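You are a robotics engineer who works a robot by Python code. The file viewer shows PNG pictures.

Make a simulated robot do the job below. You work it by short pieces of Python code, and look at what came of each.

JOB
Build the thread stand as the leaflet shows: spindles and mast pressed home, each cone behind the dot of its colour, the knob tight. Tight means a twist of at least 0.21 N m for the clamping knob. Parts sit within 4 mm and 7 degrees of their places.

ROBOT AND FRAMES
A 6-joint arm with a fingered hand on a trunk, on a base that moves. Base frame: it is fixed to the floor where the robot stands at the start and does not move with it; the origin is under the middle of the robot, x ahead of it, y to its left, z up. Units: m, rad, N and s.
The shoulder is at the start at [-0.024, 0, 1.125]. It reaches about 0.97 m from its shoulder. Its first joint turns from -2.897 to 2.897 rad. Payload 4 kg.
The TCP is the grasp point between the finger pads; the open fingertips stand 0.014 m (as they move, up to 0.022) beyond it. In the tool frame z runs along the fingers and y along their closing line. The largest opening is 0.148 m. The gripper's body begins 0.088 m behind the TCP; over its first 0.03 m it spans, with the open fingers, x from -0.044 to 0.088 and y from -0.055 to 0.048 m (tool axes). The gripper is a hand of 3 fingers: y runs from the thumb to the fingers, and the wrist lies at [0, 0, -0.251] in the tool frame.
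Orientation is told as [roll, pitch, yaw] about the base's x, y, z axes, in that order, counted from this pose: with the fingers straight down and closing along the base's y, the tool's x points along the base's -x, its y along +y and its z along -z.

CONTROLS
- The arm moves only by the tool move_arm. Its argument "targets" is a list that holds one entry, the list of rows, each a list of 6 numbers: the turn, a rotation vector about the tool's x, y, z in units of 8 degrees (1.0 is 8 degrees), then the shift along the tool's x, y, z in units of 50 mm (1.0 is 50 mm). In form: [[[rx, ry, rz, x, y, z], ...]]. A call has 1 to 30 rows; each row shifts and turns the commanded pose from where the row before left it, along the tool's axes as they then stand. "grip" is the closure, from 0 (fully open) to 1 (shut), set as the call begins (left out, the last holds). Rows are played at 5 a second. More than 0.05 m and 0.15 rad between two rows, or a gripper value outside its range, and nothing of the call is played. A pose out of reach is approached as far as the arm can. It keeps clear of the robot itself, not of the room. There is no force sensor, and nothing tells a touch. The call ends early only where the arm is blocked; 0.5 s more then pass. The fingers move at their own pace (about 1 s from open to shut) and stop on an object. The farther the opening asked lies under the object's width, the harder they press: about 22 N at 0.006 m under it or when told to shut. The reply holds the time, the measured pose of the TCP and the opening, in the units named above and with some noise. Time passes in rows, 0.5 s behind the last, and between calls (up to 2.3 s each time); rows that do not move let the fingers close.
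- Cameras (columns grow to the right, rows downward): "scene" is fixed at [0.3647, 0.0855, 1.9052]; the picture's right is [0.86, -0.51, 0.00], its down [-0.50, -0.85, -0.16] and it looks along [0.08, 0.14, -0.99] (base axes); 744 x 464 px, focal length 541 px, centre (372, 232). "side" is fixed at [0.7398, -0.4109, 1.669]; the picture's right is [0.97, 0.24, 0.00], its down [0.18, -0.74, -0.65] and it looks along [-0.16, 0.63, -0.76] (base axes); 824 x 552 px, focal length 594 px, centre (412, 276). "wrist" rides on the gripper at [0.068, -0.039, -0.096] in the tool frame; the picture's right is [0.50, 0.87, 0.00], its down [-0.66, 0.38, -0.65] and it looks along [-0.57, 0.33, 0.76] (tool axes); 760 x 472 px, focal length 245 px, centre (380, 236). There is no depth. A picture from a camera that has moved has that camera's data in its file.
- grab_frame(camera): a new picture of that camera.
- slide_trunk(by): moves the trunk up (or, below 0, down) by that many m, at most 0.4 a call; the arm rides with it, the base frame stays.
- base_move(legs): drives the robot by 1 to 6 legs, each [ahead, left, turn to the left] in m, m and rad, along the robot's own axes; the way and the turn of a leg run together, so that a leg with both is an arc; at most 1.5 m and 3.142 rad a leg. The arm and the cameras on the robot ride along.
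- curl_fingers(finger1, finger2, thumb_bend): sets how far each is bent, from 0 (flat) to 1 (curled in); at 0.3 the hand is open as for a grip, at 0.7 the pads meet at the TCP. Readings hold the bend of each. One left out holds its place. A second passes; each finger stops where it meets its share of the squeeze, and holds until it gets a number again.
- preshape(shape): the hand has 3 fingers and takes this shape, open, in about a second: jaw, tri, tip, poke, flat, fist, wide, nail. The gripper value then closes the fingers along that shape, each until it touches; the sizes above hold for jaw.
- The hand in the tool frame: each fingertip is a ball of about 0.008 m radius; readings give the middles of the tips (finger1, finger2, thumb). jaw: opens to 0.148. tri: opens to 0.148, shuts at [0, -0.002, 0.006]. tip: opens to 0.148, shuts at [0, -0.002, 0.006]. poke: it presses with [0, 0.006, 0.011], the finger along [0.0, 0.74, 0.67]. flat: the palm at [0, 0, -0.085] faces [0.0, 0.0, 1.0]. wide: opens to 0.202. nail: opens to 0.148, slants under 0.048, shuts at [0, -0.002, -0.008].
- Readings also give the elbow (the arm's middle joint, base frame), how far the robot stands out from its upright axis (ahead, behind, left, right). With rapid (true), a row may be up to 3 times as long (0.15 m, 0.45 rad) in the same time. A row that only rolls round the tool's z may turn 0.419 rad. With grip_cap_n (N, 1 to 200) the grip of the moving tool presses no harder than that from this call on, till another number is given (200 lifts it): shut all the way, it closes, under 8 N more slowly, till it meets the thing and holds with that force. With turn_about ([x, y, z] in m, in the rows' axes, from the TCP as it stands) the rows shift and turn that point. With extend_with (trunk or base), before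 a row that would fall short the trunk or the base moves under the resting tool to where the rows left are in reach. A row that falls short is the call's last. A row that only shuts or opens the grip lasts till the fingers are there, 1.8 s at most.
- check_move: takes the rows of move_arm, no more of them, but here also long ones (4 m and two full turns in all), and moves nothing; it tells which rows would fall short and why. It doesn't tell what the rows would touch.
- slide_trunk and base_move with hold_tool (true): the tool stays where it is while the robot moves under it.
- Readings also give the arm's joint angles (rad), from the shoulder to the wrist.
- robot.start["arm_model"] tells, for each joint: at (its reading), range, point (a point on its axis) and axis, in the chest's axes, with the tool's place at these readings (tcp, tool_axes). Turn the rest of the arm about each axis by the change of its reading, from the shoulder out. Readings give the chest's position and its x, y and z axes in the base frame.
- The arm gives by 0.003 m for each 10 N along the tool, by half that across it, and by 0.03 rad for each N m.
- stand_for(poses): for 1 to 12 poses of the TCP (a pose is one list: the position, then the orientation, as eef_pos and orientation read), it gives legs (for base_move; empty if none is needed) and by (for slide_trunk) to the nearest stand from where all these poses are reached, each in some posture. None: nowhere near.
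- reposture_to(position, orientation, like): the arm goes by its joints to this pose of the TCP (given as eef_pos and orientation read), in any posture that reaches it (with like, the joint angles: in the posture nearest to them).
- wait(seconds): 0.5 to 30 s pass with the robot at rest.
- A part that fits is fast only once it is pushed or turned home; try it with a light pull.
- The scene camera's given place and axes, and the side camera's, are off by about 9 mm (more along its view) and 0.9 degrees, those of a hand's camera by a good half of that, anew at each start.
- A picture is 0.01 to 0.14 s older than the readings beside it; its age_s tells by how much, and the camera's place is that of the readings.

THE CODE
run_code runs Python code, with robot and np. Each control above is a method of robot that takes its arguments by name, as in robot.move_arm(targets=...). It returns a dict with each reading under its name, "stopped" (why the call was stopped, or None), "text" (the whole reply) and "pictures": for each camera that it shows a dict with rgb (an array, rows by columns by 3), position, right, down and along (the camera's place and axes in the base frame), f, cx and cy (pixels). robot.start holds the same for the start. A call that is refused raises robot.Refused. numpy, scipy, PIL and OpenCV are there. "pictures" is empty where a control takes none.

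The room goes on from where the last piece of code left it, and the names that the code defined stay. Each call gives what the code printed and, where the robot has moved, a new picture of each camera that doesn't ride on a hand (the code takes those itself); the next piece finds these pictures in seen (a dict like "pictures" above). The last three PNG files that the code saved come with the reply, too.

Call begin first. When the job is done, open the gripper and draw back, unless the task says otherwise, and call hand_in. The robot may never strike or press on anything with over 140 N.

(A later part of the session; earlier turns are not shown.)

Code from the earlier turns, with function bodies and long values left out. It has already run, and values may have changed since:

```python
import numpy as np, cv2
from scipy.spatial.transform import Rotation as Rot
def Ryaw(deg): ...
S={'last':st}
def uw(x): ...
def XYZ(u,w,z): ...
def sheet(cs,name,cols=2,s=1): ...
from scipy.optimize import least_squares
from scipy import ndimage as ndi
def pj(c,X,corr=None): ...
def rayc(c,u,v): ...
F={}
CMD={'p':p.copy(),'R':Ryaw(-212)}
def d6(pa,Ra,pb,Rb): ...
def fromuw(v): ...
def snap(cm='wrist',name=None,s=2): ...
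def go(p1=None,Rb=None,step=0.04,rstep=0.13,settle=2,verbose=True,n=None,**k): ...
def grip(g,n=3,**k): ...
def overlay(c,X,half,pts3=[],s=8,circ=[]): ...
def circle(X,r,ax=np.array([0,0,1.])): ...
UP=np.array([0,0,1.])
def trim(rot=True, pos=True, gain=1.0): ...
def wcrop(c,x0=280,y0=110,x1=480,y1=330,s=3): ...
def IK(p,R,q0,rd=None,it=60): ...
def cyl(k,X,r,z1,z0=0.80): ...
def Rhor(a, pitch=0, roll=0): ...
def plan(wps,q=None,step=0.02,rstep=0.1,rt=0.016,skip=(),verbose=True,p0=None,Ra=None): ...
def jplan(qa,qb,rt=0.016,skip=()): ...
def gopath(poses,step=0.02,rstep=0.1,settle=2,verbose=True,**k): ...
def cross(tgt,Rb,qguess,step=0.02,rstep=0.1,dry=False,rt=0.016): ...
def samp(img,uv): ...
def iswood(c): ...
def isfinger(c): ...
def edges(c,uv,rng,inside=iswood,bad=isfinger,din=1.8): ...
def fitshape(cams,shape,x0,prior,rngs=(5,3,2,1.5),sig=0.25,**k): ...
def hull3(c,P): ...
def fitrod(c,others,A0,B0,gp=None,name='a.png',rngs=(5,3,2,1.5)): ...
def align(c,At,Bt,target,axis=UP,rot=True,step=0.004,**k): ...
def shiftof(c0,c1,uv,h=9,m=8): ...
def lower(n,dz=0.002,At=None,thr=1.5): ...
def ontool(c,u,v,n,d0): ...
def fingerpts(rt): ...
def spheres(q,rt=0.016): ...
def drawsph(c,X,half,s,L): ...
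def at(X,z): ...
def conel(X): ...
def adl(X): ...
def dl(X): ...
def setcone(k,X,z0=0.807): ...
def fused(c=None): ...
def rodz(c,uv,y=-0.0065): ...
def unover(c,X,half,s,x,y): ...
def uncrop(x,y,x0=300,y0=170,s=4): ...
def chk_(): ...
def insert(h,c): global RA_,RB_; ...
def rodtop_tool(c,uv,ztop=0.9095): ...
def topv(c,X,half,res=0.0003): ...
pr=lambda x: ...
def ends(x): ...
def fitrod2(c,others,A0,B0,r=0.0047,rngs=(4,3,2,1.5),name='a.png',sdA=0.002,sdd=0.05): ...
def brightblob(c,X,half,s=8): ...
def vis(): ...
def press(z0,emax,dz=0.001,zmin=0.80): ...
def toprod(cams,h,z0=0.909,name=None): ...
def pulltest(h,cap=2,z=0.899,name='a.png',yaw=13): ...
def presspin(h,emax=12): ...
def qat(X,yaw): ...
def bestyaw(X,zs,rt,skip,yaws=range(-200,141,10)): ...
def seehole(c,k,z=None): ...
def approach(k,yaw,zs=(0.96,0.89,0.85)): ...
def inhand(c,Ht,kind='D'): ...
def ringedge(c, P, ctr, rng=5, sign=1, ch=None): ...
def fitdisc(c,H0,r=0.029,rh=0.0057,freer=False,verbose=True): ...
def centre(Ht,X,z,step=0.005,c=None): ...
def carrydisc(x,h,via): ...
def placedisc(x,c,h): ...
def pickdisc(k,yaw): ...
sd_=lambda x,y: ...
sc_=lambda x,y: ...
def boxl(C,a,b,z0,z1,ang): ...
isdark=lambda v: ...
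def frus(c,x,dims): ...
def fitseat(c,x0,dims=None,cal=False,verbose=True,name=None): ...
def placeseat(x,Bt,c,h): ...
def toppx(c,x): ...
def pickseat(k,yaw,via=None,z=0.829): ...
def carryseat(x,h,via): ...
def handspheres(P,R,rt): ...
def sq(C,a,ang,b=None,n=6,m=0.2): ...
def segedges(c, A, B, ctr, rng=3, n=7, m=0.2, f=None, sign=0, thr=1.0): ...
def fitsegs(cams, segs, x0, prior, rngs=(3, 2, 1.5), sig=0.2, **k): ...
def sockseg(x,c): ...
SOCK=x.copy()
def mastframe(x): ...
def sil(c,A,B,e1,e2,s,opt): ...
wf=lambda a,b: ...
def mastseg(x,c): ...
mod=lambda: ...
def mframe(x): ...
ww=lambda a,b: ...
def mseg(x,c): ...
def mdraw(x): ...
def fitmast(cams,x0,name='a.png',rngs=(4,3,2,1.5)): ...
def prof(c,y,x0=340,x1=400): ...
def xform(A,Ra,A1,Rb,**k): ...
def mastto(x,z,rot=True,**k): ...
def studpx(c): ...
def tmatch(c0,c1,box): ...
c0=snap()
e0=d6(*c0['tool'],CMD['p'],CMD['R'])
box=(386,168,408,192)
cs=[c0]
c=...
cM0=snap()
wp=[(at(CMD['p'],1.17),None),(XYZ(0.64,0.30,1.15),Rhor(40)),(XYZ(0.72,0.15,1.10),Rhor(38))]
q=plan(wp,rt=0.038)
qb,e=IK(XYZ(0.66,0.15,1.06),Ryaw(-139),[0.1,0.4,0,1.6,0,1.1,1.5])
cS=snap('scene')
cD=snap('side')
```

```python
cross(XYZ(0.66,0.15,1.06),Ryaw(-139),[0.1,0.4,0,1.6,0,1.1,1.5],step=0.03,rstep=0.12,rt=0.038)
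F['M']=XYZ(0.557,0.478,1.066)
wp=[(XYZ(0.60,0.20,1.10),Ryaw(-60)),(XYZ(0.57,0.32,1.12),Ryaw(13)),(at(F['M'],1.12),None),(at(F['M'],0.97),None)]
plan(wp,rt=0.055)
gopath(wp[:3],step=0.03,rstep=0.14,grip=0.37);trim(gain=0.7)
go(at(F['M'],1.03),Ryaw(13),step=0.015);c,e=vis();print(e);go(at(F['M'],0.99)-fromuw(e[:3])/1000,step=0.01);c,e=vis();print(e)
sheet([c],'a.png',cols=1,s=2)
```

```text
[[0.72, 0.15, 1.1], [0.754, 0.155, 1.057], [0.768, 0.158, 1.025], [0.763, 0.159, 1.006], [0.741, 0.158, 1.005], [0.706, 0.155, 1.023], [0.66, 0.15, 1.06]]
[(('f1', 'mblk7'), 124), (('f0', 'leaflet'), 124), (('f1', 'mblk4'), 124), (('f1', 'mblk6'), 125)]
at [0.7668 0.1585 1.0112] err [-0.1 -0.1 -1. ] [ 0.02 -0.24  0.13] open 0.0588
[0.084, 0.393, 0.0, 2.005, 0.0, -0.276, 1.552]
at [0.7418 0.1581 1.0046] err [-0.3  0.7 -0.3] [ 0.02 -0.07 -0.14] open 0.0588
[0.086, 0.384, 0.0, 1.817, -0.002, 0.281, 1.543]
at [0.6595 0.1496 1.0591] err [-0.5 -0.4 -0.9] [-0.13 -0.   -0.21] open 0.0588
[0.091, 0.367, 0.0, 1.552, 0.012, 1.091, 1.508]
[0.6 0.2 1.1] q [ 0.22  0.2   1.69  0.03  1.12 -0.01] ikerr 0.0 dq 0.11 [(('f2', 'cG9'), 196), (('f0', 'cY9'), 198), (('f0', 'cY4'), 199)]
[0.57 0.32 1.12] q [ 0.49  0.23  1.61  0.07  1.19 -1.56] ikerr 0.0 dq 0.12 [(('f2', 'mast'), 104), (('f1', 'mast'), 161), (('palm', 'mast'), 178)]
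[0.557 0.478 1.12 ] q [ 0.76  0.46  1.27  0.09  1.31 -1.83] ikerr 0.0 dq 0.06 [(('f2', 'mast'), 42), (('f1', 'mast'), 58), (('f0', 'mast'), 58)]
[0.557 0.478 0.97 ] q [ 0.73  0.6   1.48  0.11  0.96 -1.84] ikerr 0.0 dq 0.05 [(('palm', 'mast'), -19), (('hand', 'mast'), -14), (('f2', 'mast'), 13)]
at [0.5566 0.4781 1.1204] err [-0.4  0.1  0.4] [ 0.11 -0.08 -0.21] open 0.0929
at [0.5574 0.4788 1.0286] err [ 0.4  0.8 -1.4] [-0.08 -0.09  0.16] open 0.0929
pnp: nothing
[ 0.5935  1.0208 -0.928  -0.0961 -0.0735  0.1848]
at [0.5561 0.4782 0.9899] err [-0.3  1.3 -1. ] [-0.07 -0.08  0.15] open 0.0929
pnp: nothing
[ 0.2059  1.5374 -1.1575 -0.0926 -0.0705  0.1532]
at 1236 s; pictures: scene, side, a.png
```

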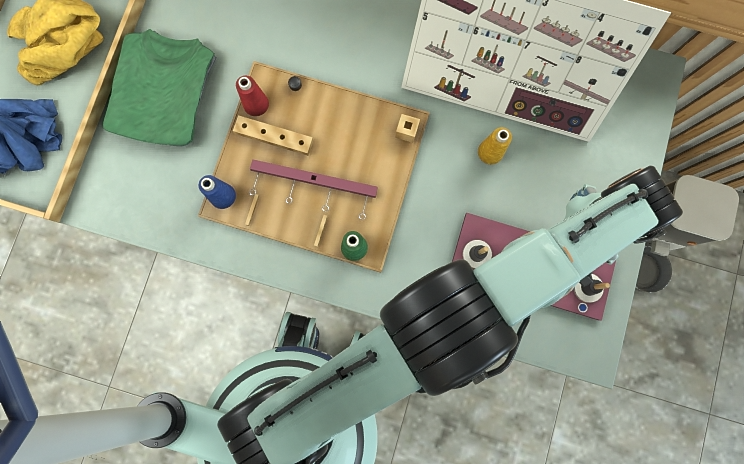

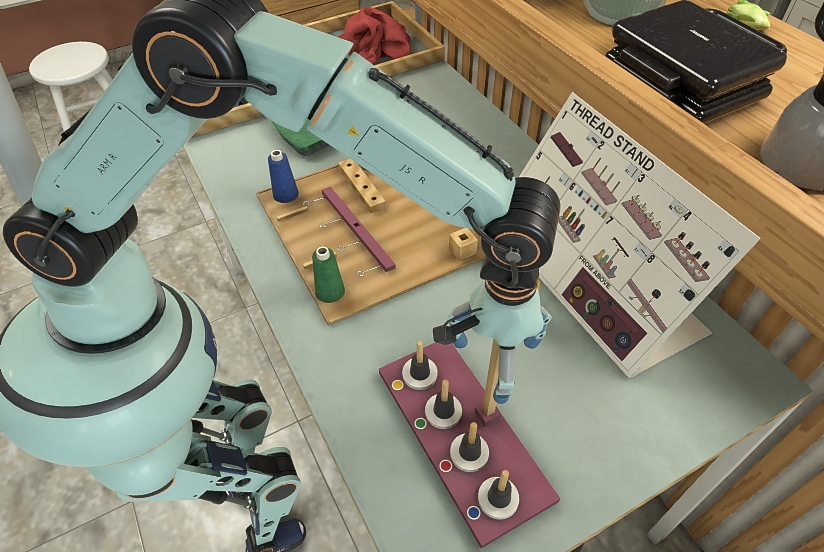

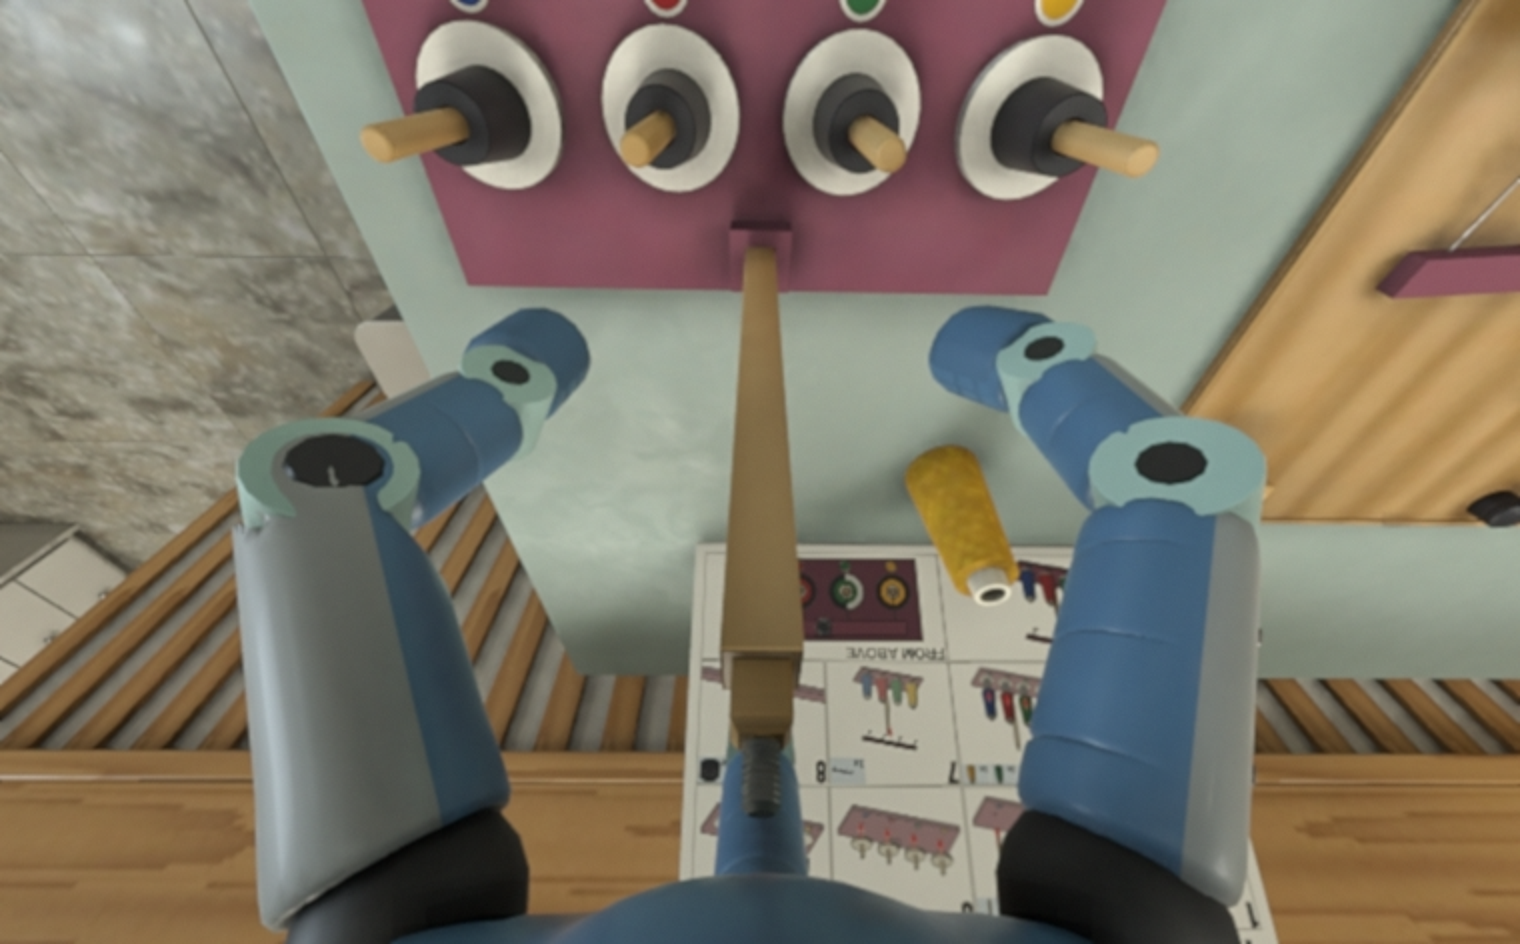

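```python
cb4=c;zb4=CMD['p'].copy()
go(at(CMD['p'],0.981),step=0.005,verbose=False);c=snap();e0=np.mean([d6(*snap()['tool'],CMD['p'],CMD['R']) for _ in range(3)],0)
for i in range(14):
    r=go(CMD['p']-UP*0.0015,step=0.005,verbose=False,settle=1);c=snap();e=d6(*c['tool'],CMD['p'],CMD['R'])-e0
    print(round(CMD['p'][2],4),round(c['tool'][0][2],4),np.round(e,1))
    if r.get('stopped') or e[2]>9 or np.abs(e[:2]).max()>2.5: break
cp=c
go(zb4,step=0.004);c,e=vis()
mod=lambda:boxl(F['M'],0.0137,0.0137,1.0,1.045,0.0137)+boxl(F['M'],0.01,0.01,1.045,1.055,0.0137)+[circle(F['M'],0.003)]
sheet([overlay(k_,at(F['M'],1.052),60,mod(),s=5) for k_ in (cb4,cp,c)],'a.png',cols=3)
```

```text
0.9795 0.9789 [ 0.5 -1.2 -0.6  0.1 -0.  -0.1]
0.978 0.9777 [ 0.6 -0.4 -0.3  0.  -0.  -0. ]
0.9765 0.9767 [ 0.4 -0.3  0.1  0.   0.  -0. ]
0.975 0.9758 [ 0.5 -0.2  0.8  0.   0.  -0. ]
0.9735 0.9757 [ 0.6 -0.   2.2 -0.1  0.1 -0. ]
0.972 0.9749 [ 0.5 -0.2  2.9 -0.1  0.1 -0. ]
0.9705 0.9748 [ 0.6 -0.   4.3 -0.2  0.1 -0.1]
0.969 0.9748 [ 0.6  0.   5.7 -0.2  0.1 -0.1]
0.9675 0.9745 [ 0.4  0.1  7.  -0.2  0.2 -0. ]
0.966 0.9747 [ 1.   0.3  8.7 -0.2  0.2 -0. ]
0.9645 0.9747 [ 1.2  0.6 10.2 -0.3  0.3 -0. ]
at [0.5556 0.4782 0.9901] err [-0.8  1.2 -0.9] [-0.09 -0.09  0.13] open 0.0929
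pnp: nothing
at 1245 s; pictures: scene, side, a.png
```

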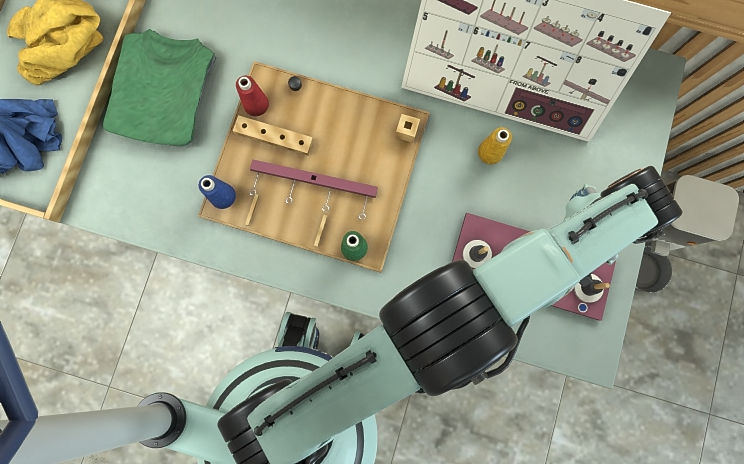

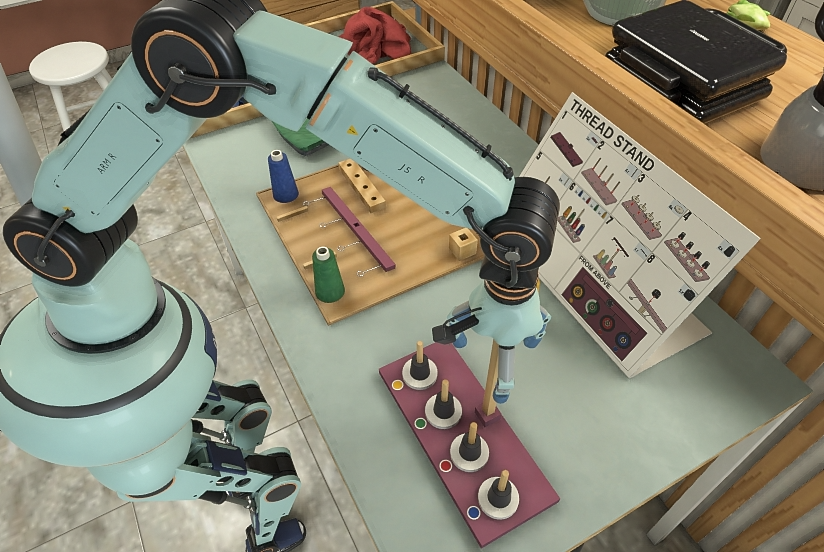

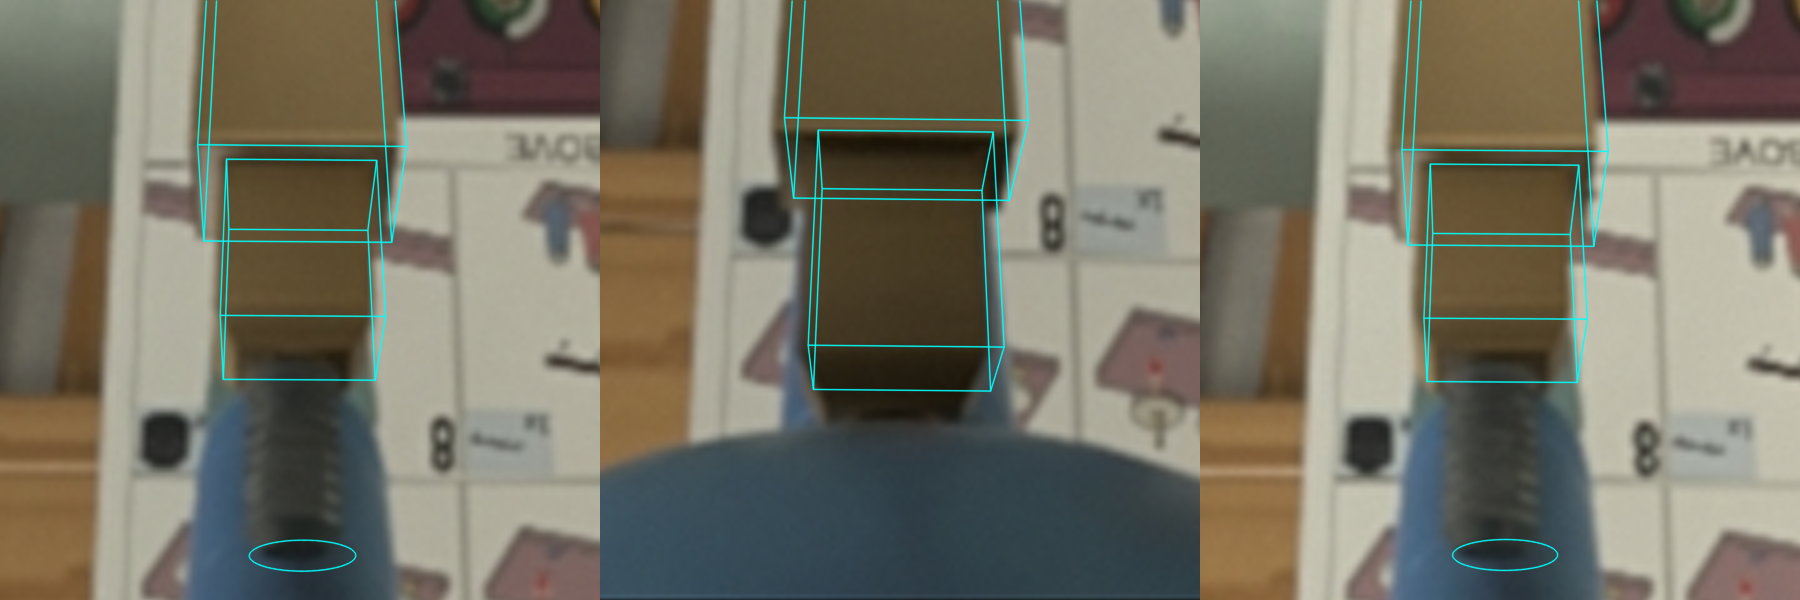

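```python
go(at(CMD['p'],1.03),step=0.01,verbose=False);grip(0.78,n=4,grip_cap_n=2);grip(1.0,n=12,grip_cap_n=2);c1=snap();e1=d6(*c1['tool'],CMD['p'],CMD['R'])
go(CMD['p']+UP*0.004,step=0.001,verbose=False);c2=snap();e2=d6(*c2['tool'],CMD['p'],CMD['R'])
X=at(F['M'],1.052);u_,v_=np.round(pj(c1,X)).astype(int)
print('shift',tmatch(c1,c2,(u_-14,v_-16,u_+14,v_+16)),'if fixed',pj(c2,X)-pj(c1,X),np.round(e2-e1,1))
go(CMD['p']-UP*0.004,step=0.001,verbose=False);grip(0.52,n=5)
go(at(CMD['p'],1.12),step=0.015)
sheet([wcrop(k_,320,190,440,340,4) for k_ in (c1,c2)],'a.png')
```

```text
grip 0.78 open 0.0325 bend [0.61, 0.61, 0.61] tips [[20.3, 12.9, 5.9], [-21.4, 13.3, 6.2], [0.2, -24.6, 6.2]]
grip 1.0 open 0.0137 bend [0.66, 0.67, 0.66] tips [[12.7, 6.5, 5.8], [-11.8, 6.9, 5.8], [0.1, -15.7, 6.4]]
shift [ 0.5175 -6.5672] if fixed [ 0.176  -5.1245] [ 0.   0.1 -0.9  0.  -0.   0. ]
grip 0.52 open 0.0699 bend [0.51, 0.51, 0.51] tips [[38.6, 22.1, 6.1], [-37.1, 21.6, 5.9], [-0.1, -42.9, 6.0]]
at [0.5562 0.4771 1.1196] err [-0.2  0.1 -0.4] [-0.12 -0.1   0.12] open 0.0699
at 1258 s; pictures: scene, side, a.png
```

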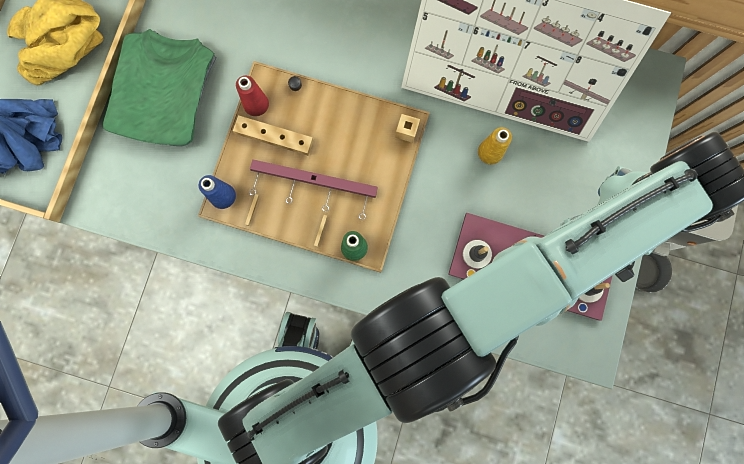

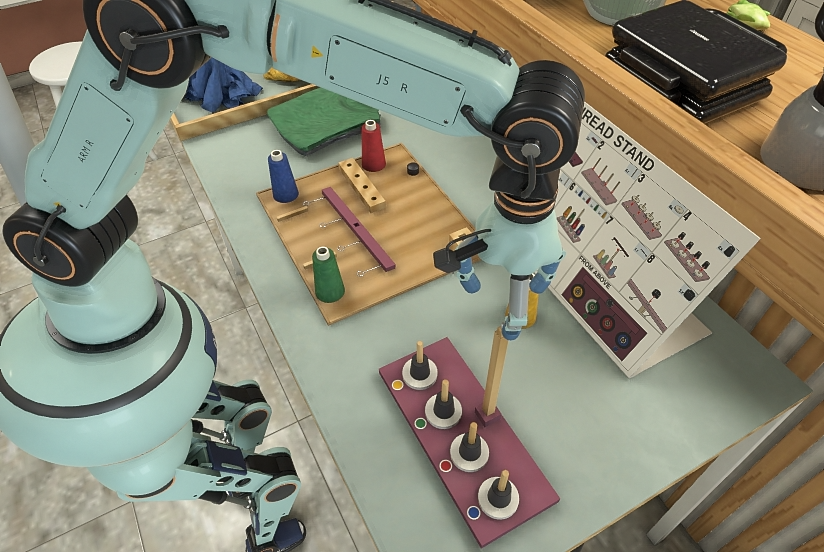

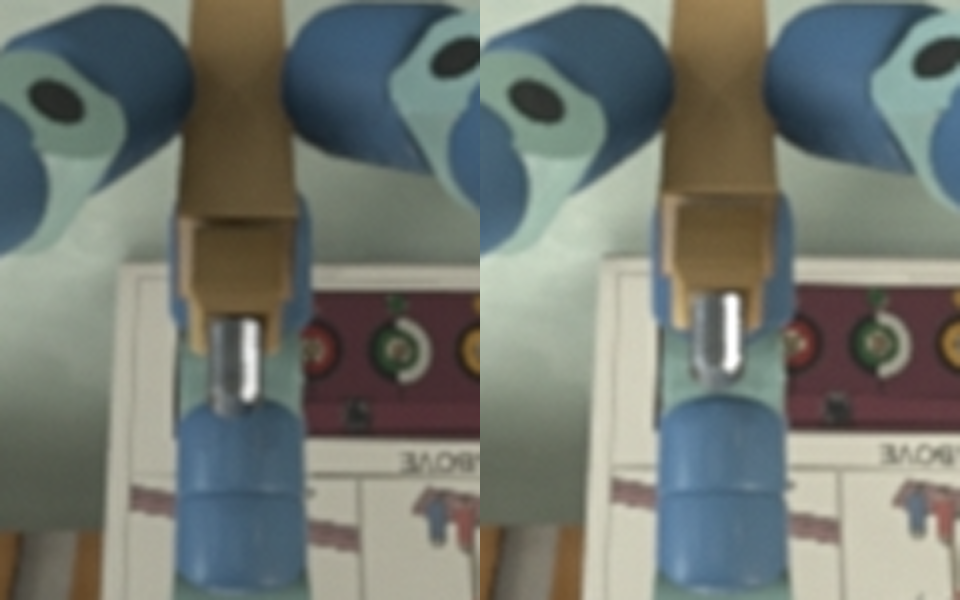

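```python
for k in ('G','B','R','Y'): print(k,bestyaw(F[k],[F[k][2]-0.027,0.95,1.0],0.0415,('c'+k,),yaws=range(-60,71,10))[:6])
k='G';yaw=13
wp=[(XYZ(0.50,0.36,1.12),None),(XYZ(0.46,0.20,1.05),None),(at(F[k],1.0),Ryaw(yaw))];plan(wp+[(at(F[k],0.89),None)],rt=0.0415,skip=('cG',))
gopath(wp,step=0.03,grip=0.55)
c=approach(k,yaw,zs=(0.99,0.955));go(at(F[k],F[k][2]-0.028),step=0.012);ca=snap();p,R=ca['tool'];b=seehole(ca,k);print(None if b is None else (np.round(R.T@(b[0]-p)*1000,1),b[1]))
X=F[k] if b is None else b[0]
sheet([overlay(ca,X-UP*0.04,100,[circle(X,0.0075),circle(X,0.011),circle(X-UP*0.012,0.019),circle(at(X,0.807),0.027)],s=5)],'a.png',cols=1)
```

```text
G [(102, -40, ('f1', 'bar13')), (100, 70, ('f1', 'bar11')), (100, -50, ('f0', 'bar11')), (97, -30, ('f1', 'bar13')), (95, 60, ('f1', 'bar11')), (95, -60, ('f0', 'bar11'))]
B [(85, 40, ('f1', 'bar0')), (83, 50, ('f2', 'bar0')), (80, 30, ('f1', 'bar0')), (78, 60, ('f2', 'bar0')), (78, -60, ('f1', 'bar0')), (76, 20, ('f1', 'bar0'))]
R [(57, 20, ('f0', 'rack0')), (55, 10, ('f2', 'rack4')), (54, 30, ('f0', 'rack0')), (53, 40, ('f0', 'rack0')), (53, 0, ('f2', 'rack4')), (52, 70, ('f0', 'rack0'))]
Y [(90, 70, ('f1', 'leaflet')), (90, -50, ('f0', 'leaflet')), (88, -40, ('f1', 'leaflet')), (85, 60, ('f1', 'leaflet')), (85, -60, ('f0', 'leaflet')), (83, -30, ('f1', 'leaflet'))]
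[0.5  0.36 1.12] q [ 0.65  0.13  1.76  0.09  1.15 -1.73] ikerr 0.0 dq 0.08 [(('f2', 'mast'), 46), (('f1', 'mast'), 47), (('f0', 'mast'), 62)]
[0.46 0.2  1.05] q [ 0.31 -0.06  2.21  0.05  0.86 -1.39] ikerr 0.0 dq 0.06 [(('f2', 'mast'), 118), (('f1', 'mast'), 126), (('palm', 'mast'), 166)]
[0.446 0.115 1.   ] q [ 0.04 -0.04  2.36  0.01  0.69 -1.1 ] ikerr 0.0 dq 0.06 [(('f1', 'bar13'), 179), (('f1', 'bar12'), 179), (('f1', 'bar11'), 181)]
[0.446 0.115 0.89 ] q [ 0.04  0.26  2.43  0.02  0.32 -1.11] ikerr 0.0 dq 0.06 [(('f0', 'table'), 77), (('f2', 'table'), 77), (('f1', 'table'), 77)]
at [0.445  0.1159 0.9975] err [-1.4  0.8 -2.5] [-0.15 -0.1   0.22] open 0.0652
0.955 [-0.6 -0.3 -0.  -0.1 -0.1  0.2] (array([-0.5, -0.5, -0. ]), np.float64(7.6))
at [0.4462 0.1144 0.8906] err [-0.2 -0.7  0.1] [-0.05 -0.03  0.07] open 0.0652
(array([  0.9,  -0.6, -27.9]), np.float64(0.007687898260682582))
at 1265 s; pictures: scene, side, a.png
```

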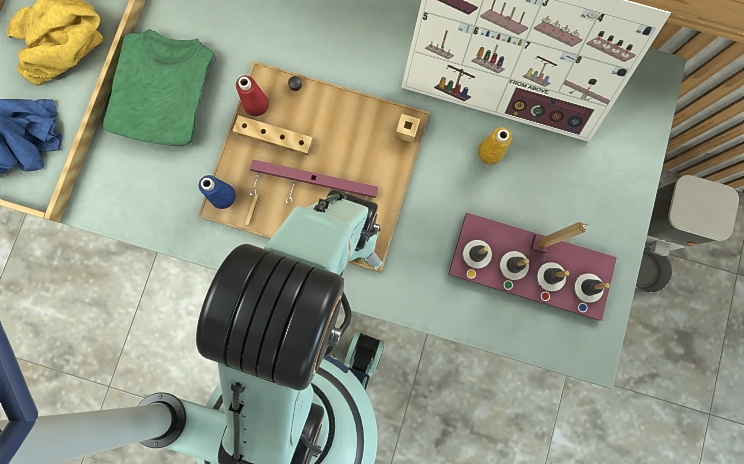

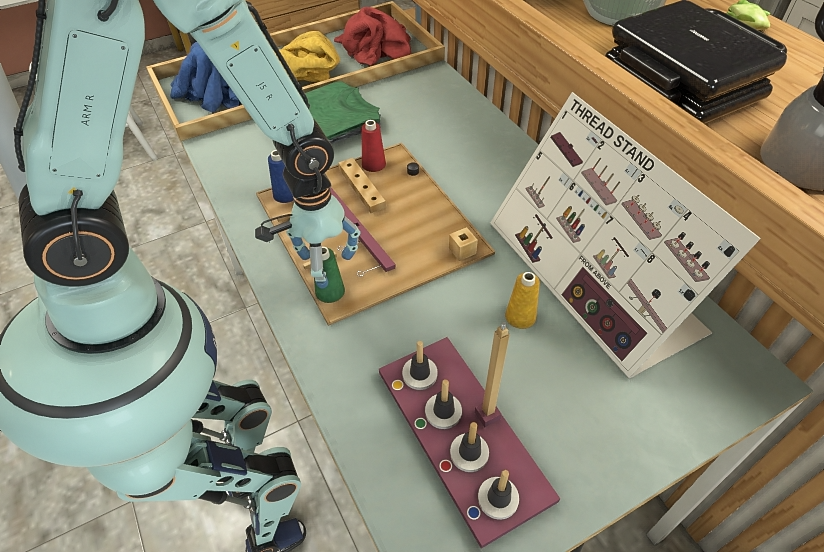

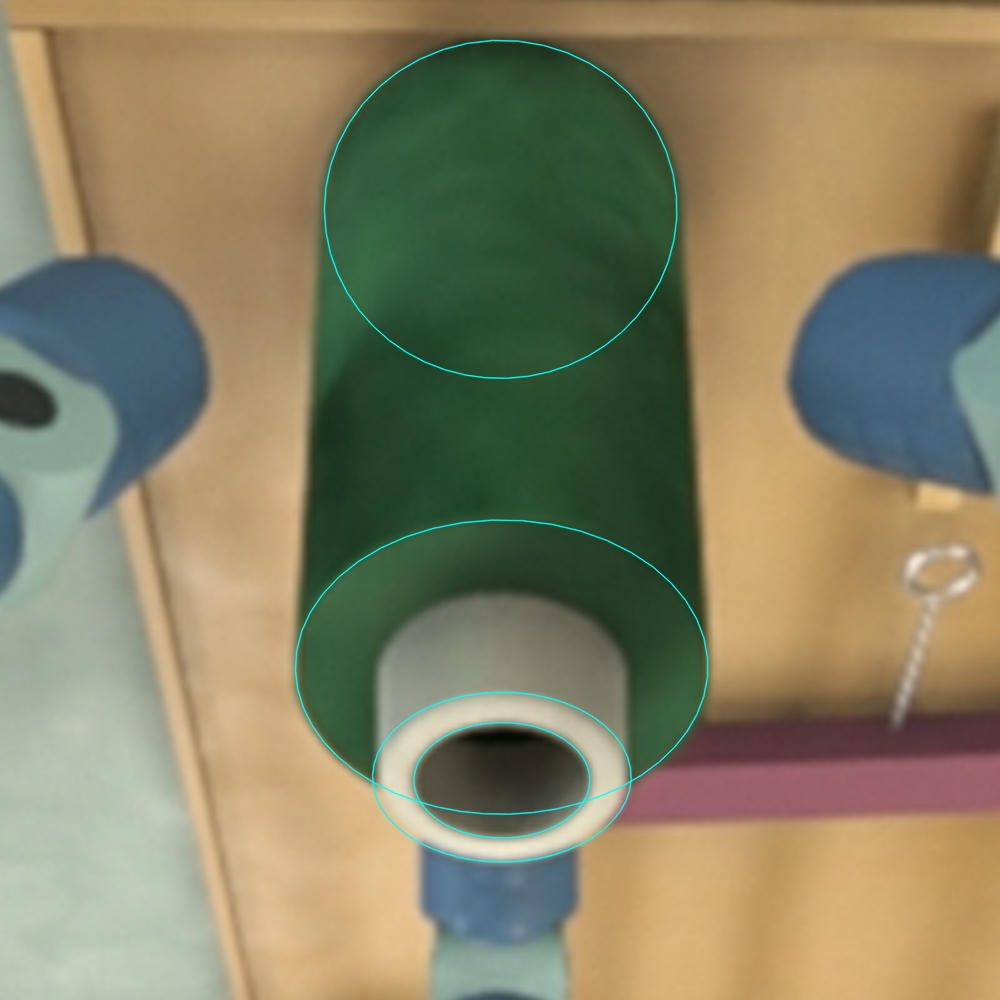

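```python
CD=[(0,0.0076),(0.012,0.019),(0.1116,0.027)]
def fitcone(c,x0,verbose=True,name=None):
    x=np.r_[x0[:3],x0[3:5] if len(x0)>3 else [0,0]];xi=x.copy();p,R=c['tool']
    C,ax,_=frus(c,x,CD);cam_=rayc(c,300,200)[0];v=cam_-C;v-=ax*(v@ax);v/=np.linalg.norm(v)
    ref=np.mean([samp(c['rgb'],pj(c,C+ax*h+v*0.022)[None])[0] for h in(0.03,0.05,0.07,0.09)],0);ref/=ref.sum()
    ins=lambda q:np.linalg.norm(q/(q.sum()+1e-6)-ref)<0.075
    for rng in (5,2.5,1.5):
        C,ax,(Q,P1,P2)=frus(c,x,CD);ed=edges(c,pj(c,np.r_[P1[:-1],P2[:-1]]),rng,inside=ins,bad=lambda q:isfinger(q));e2=ringedge(c,Q,C,rng,-1)
        def res(x):
            C,ax,(Q,P1,P2)=frus(c,x,CD);uv=pj(c,np.r_[P1[:-1],P2[:-1]]);b=pj(c,Q)
            return np.r_[[w*((uv[i]*(1-t)+uv[j]*t-e)@n)/0.4 for i,j,t,n,e,w in ed],[(b[i]-e)@n/0.25 for i,n,e in e2],(x-xi)/0.003]
        s=least_squares(res,x,x_scale=0.001,loss='soft_l1');x=s.x
    C,ax,Ps=frus(c,x,CD);Bt=R.T@(C+ax*0.1116-p)
    if verbose: print('cone top',np.round(x[:3]*1000,1),'bottom',np.round(Bt*1000,1),'tilt',np.round(np.degrees(x[3:5]*10),1),len(ed),len(e2),round(np.std(s.fun),2))
    if name: sheet([overlay(c,C+ax*0.04,105,Ps,s=4)],name,cols=1)
    return x,Bt
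x,Bt=fitcone(ca,R.T@(X-p))
go(CMD['p']+R@np.r_[x[:2],0],verbose=False);x[:2]=0
grip(0.68,n=4,grip_cap_n=10);grip(1.0,n=7);x,Bt=fitcone(snap(),x)
go(CMD['p']+UP*0.015,step=0.005,verbose=False);c=snap();x,Bt=fitcone(c,x,name='a.png');setcone('G',None)
```

```text
cone top [  1.   -0.6 -28.1] bottom [ 1.4 -0.6 83.5] tilt [0.2 0. ] 326 48 0.68
grip 0.68 open 0.047 bend [0.57, 0.57, 0.57] tips [[27.2, 15.4, 6.6], [-27.5, 15.2, 5.9], [0.0, -31.1, 6.2]]
grip 1.0 open 0.0372 bend [0.6, 0.6, 0.6] tips [[22.8, 12.7, 6.5], [-23.2, 12.7, 6.0], [-0.3, -25.8, 5.7]]
cone top [  1.6  -0.9 -28.3] bottom [ 1.7 -0.3 83.3] tilt [0.  0.3] 245 48 0.83
cone top [  0.8  -0.8 -28.3] bottom [ 3.1 -0.7 83.3] tilt [1.2 0. ] 257 48 0.7
at 1271 s; pictures: scene, side, a.png
```

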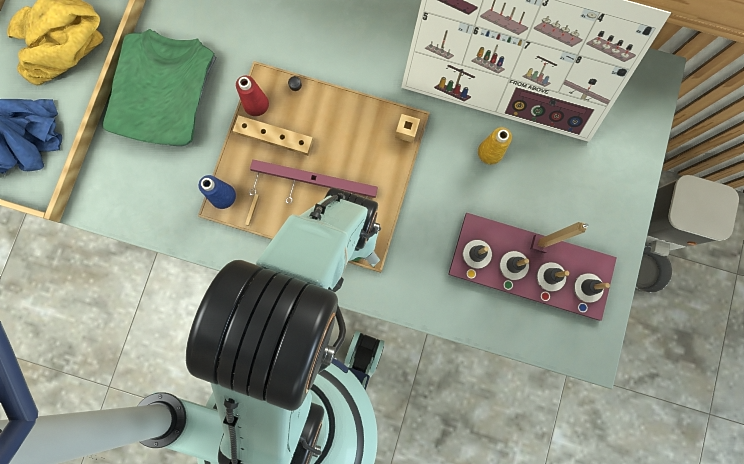

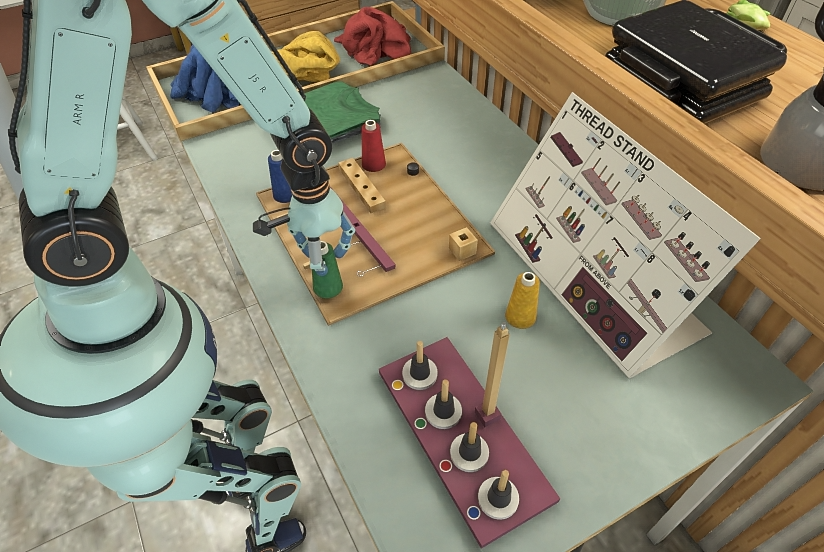

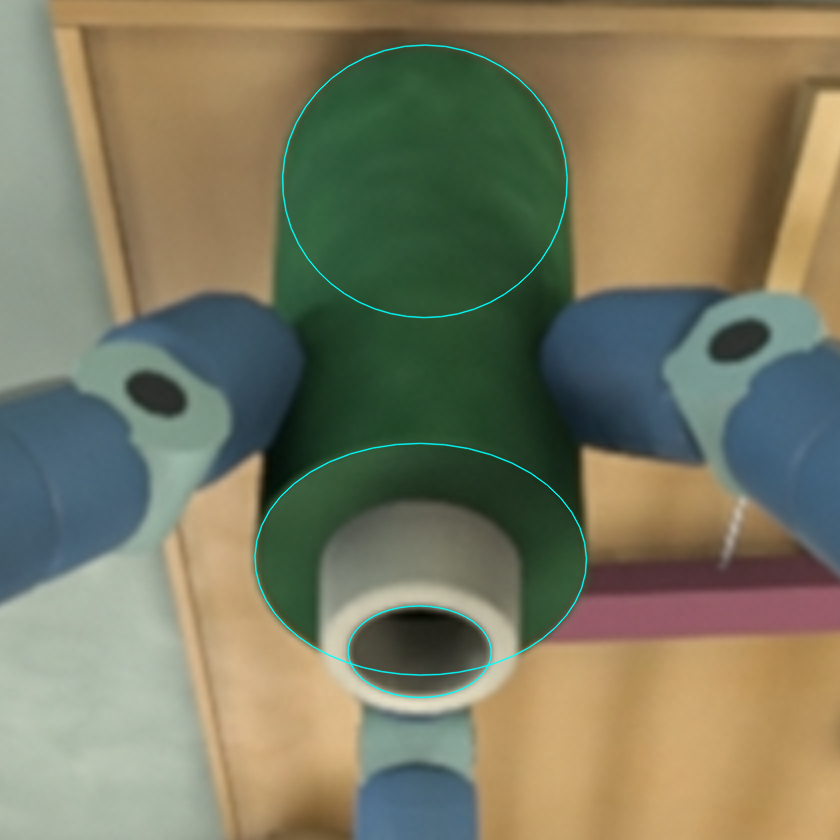

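```python
def carrycone(x,h,yaw,via):
    wp=via+[(at(F[h],1.015),Ryaw(yaw))]
    plan(wp+[(at(F[h],0.908),None)],rt=0.028,skip=('P','AA','DD'))
    gopath(wp[:2],step=0.02,verbose=False);x,Bt=fitcone(snap(),x);assert x[2]<-0.02
    gopath(wp[2:],step=0.018);c,e=vis();x,Bt=fitcone(c,x);assert x[2]<-0.02
    return x,Bt,c
x,Bt,c=carrycone(x,'h1',37.5,[(XYZ(0.46,0.13,0.96),None),(XYZ(0.46,0.24,1.015),Ryaw(30)),(XYZ(0.455,0.40,1.015),Ryaw(37.5))])
sheet([c],'a.png',cols=1,s=2)
```

```text
[0.46 0.13 0.96] q [ 0.09  0.09  2.35  0.02  0.57 -1.16] ikerr 0.0 dq 0.07 [(('f1', 'table'), 111), (('f0', 'table'), 111), (('f2', 'table'), 111)]
[0.46  0.24  1.015] q [ 0.41  0.04  2.22  0.08  0.77 -1.81] ikerr 0.0 dq 0.1 [(('f1', 'bar13'), 151), (('f1', 'bar12'), 154), (('f1', 'table'), 155)]
[0.455 0.4   1.015] q [ 0.76  0.24  1.95  0.12  0.86 -2.32] ikerr 0.0 dq 0.07 [(('palm', 'mast'), 84), (('f2', 'mast'), 88), (('f1', 'mast'), 91)]
[0.501 0.438 1.015] q [ 0.76  0.38  1.73  0.11  0.94 -2.3 ] ikerr 0.0 dq 0.08 [(('f1', 'mast'), 38), (('f2', 'mast'), 39), (('palm', 'mast'), 41)]
[0.501 0.438 0.908] q [ 0.74  0.55  1.8   0.14  0.7  -2.32] ikerr 0.0 dq 0.04 [(('palm', 'mast'), 12), (('hand', 'mast'), 17), (('f1', 'mast'), 35)]
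cone top [  2.4   0.7 -25.6] bottom [ 3.9 -1.5 86. ] tilt [ 0.7 -1.1] 254 48 0.71
at [0.5012 0.44   1.0158] err [0.5 1.5 0.8] [-0.01  0.21 -0.24] open 0.0366
cone top [  2.8   2.2 -25.8] bottom [ 3.9 -2.4 85.7] tilt [ 0.6 -2.3] 254 48 1.07
at 1277 s; pictures: scene, side, a.png
```

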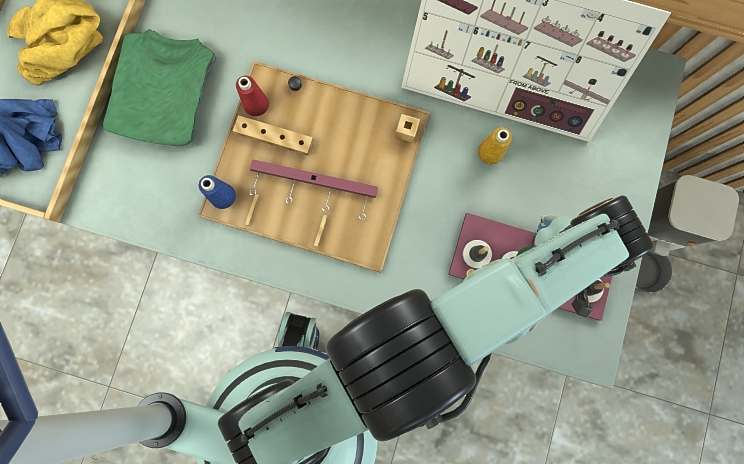

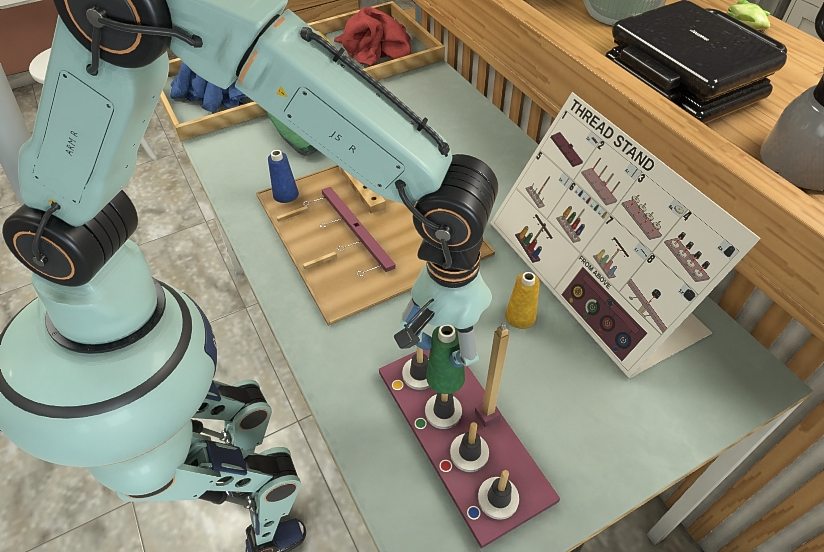

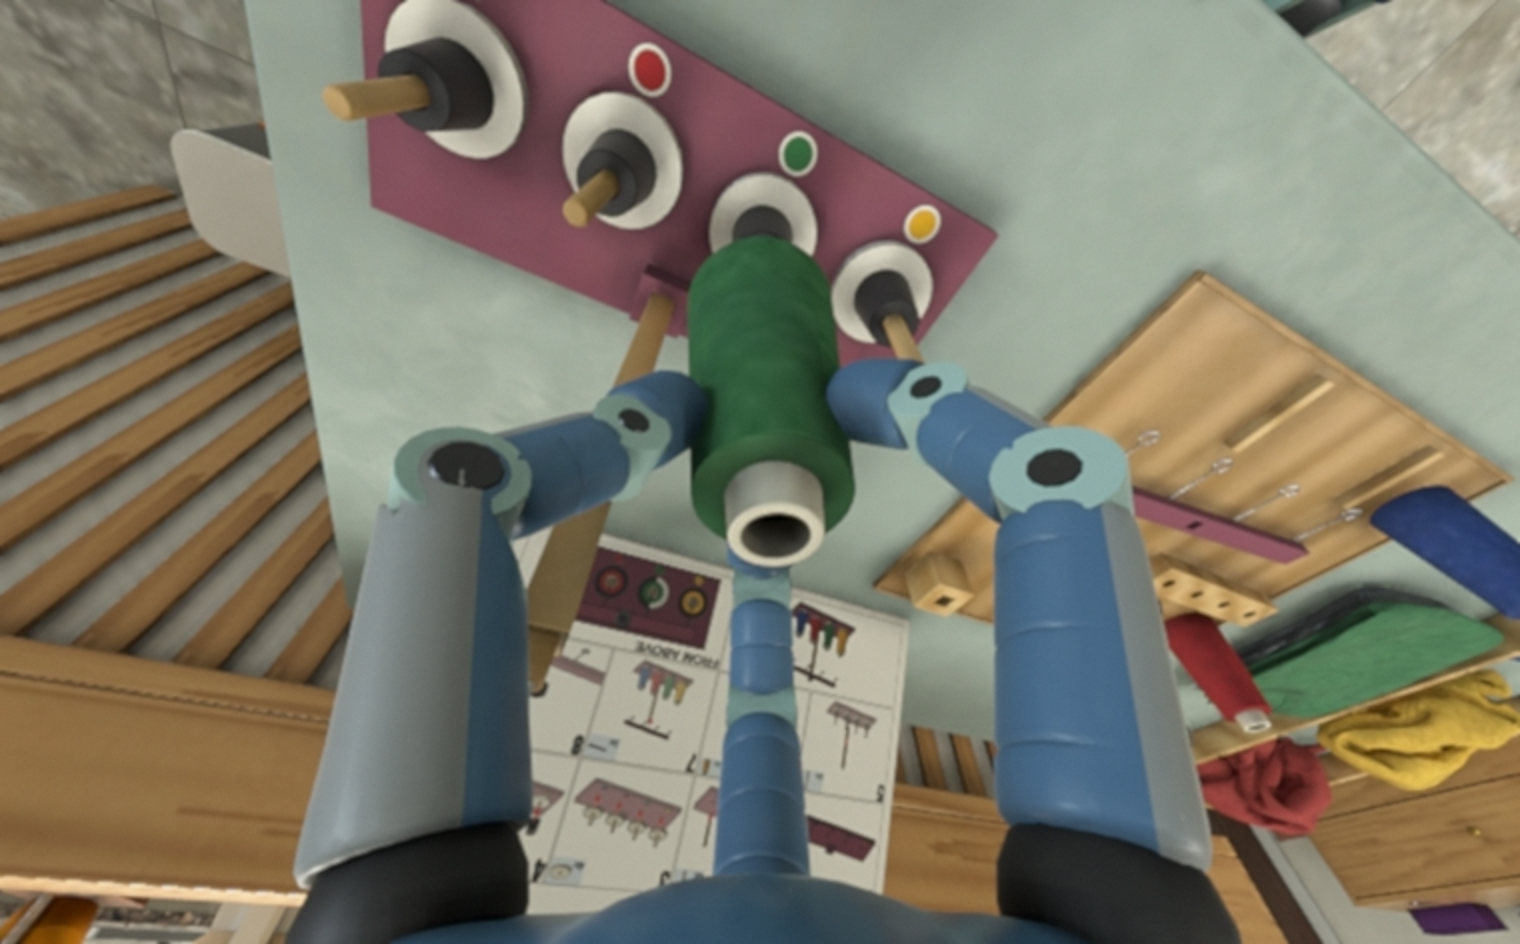

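```python
def coneto(c,x,Bt,h,zb,rot=True,step=0.008,dry=False):
    p,R=c['tool'];d=R@(x[:3]-Bt);d/=np.linalg.norm(d);v=np.cross(d,UP)
    D=Rot.from_rotvec(v).as_matrix() if rot else np.eye(3);pn=at(F[h],zb)-D@R@Bt
    if dry: return plan([(pn,D@R)],rt=0.028,skip=('P','AA','DD'))
    go(CMD['p']+pn-p,D@CMD['R'],step=step,rstep=0.02,verbose=False);c,e=vis();x,Bt=fitcone(c,x,verbose=False);p,R=c['tool'];d=R@(x[:3]-Bt)/0.1116
    print('bottom z',round((p+R@Bt)[2],4),'off',np.round(uw(p+R@Bt-F[h])[:2]*1000,1),'tilt',np.round(np.degrees(uw(d)[:2]),1),'in hand z',round(x[2]*1000,1),'err',np.round(e[:3],1))
    return c,x,Bt,e
coneto(c,x,Bt,'h1',0.825,dry=True)
c,x,Bt,e0=coneto(c,x,Bt,'h1',0.92,step=0.004)
for zb in (0.905,0.885,0.868,0.858,0.848,0.838,0.832):
    z0=x[2];c,x,Bt,e=coneto(c,x,Bt,'h1',zb,rot=zb>0.88,step=0.005)
    if (e-e0)[2]>2 or x[2]<z0-0.0015: print('contact');break
sheet([c],'a.png',cols=1,s=1.5)
```

```text
[0.504 0.44  0.911] q [ 0.75  0.56  1.77  0.19  0.74 -2.37] ikerr 0.0 dq 0.04 [(('palm', 'mast'), 8), (('hand', 'mast'), 13), (('f1', 'mast'), 29)]
bottom z 0.9188 off [-1.6 -2.1] tilt [0.8 0.6] in hand z -25.8 err [ 0.3  0.3 -0. ]
bottom z 0.9053 off [0.1 0.6] tilt [-0.  -0.2] in hand z -25.8 err [0.4 0.5 0.3]
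bottom z 0.8851 off [-1.   0.5] tilt [0.1 0.3] in hand z -25.9 err [-0.3  1.2  0.3]
bottom z 0.8678 off [ 0.7 -0.5] tilt [0.1 0.3] in hand z -25.9 err [0.4 0.7 0.1]
bottom z 0.8577 off [-0.1 -0.7] tilt [0.  0.4] in hand z -25.8 err [-0.   0.3 -0.1]
bottom z 0.8483 off [-0.1 -0.4] tilt [0.1 0.4] in hand z -25.8 err [-0.1 -0.2  0.2]
bottom z 0.8382 off [0.1 0.1] tilt [0.  0.4] in hand z -25.8 err [-0.  -0.1  0.4]
bottom z 0.8321 off [0.  0.1] tilt [0.1 0.4] in hand z -25.7 err [0.1 0.1 0.6]
at 1286 s; pictures: scene, side, a.png
```

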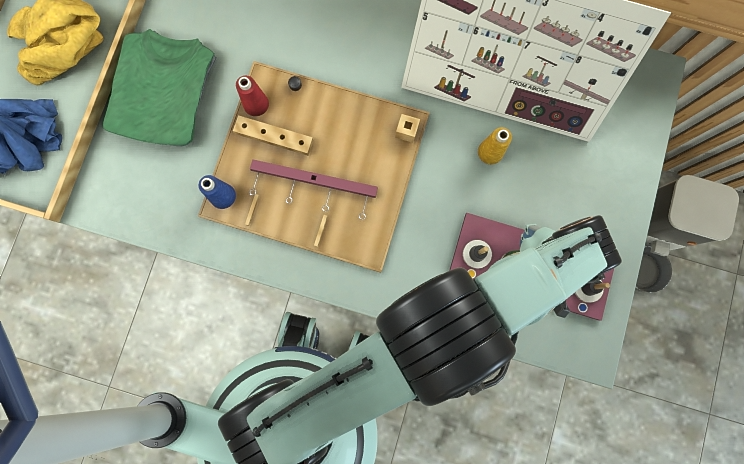

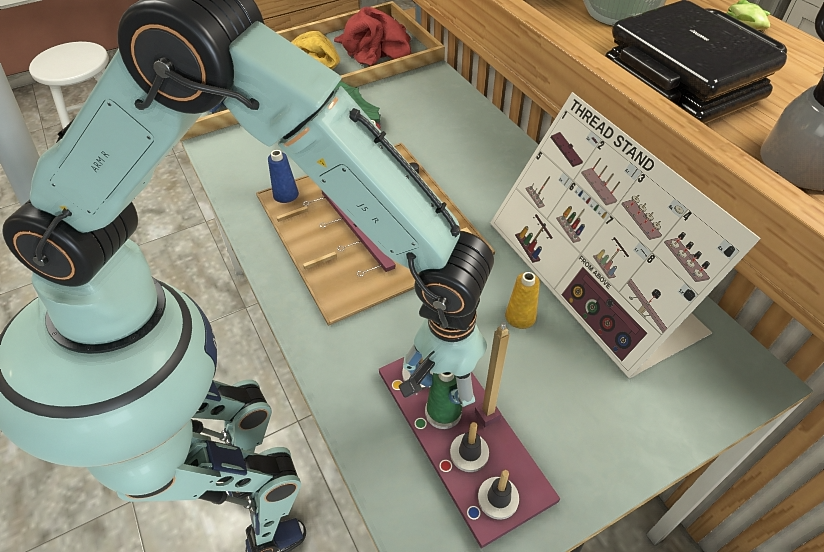

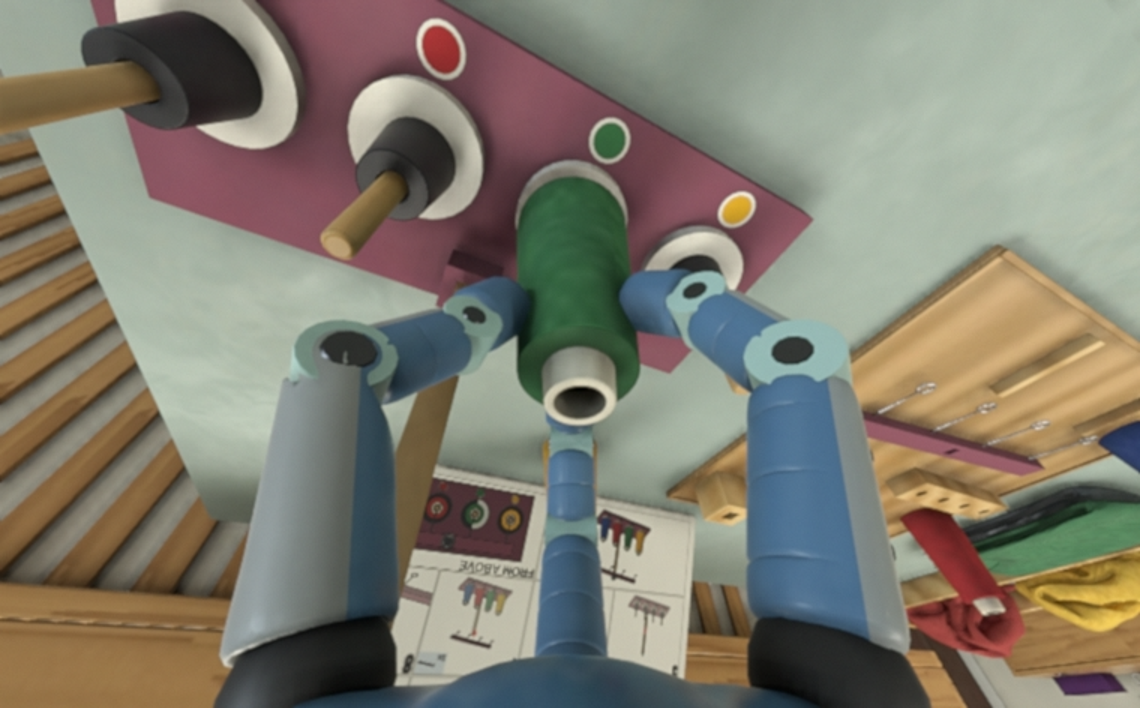

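```python
def seatcone(c,x,Bt,h,k,e0):
    for i in range(8):
        z0=x[2];go(CMD['p']-UP*0.0015,step=0.002,verbose=False);c,e=vis();x,Bt=fitcone(c,x,verbose=False);p,R=c['tool']
        print('bottom z',round((p+R@Bt)[2],4),'in hand',round(x[2]*1000,1),np.round((e-e0)[:3],1))
        if (e-e0)[2]>1.5: break
    go(CMD['p']+UP*0.001,verbose=False);grip(0.58,n=5);c,e=vis();x,Bt=fitcone(c,x);p,R=c['tool']
    print('rests at',np.round(uw(p+R@Bt-F[h])*1000,1),'tilt',np.round(np.degrees(uw(R@(x[:3]-Bt)/0.1116)[:2]),1))
    F[k]=p+R@x[:3];setcone(k,F[k],0.825)
    go(at(CMD['p'],1.0),step=0.015)
seatcone(c,x,Bt,'h1','G',e0)
```

```text
bottom z 0.8305 in hand -25.8 [-0.1 -0.1  0.4]
bottom z 0.8287 in hand -25.8 [-0.   0.   0.1]
bottom z 0.8274 in hand -25.8 [0.  0.  0.3]
bottom z 0.8265 in hand -25.9 [-0.   0.1  0.8]
bottom z 0.8264 in hand -26.2 [0.  0.  1.9]
grip 0.58 open 0.0628 bend [0.53, 0.53, 0.53] tips [[33.5, 19.2, 5.7], [-33.5, 20.5, 5.7], [0.1, -39.6, 6.4]]
cone top [  2.2   2.3 -27.2] bottom [ 4.7 -2.  84.3] tilt [ 1.3 -2.2] 337 48 1.01
rests at [0.2 0.8 9.3] tilt [ 0.1 -0.1]
at [0.5022 0.4405 1.0001] err [-1.2  0.1  0.1] [ 0.11  0.03 -0.31] open 0.0628
at 1294 s; pictures: scene, side
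```

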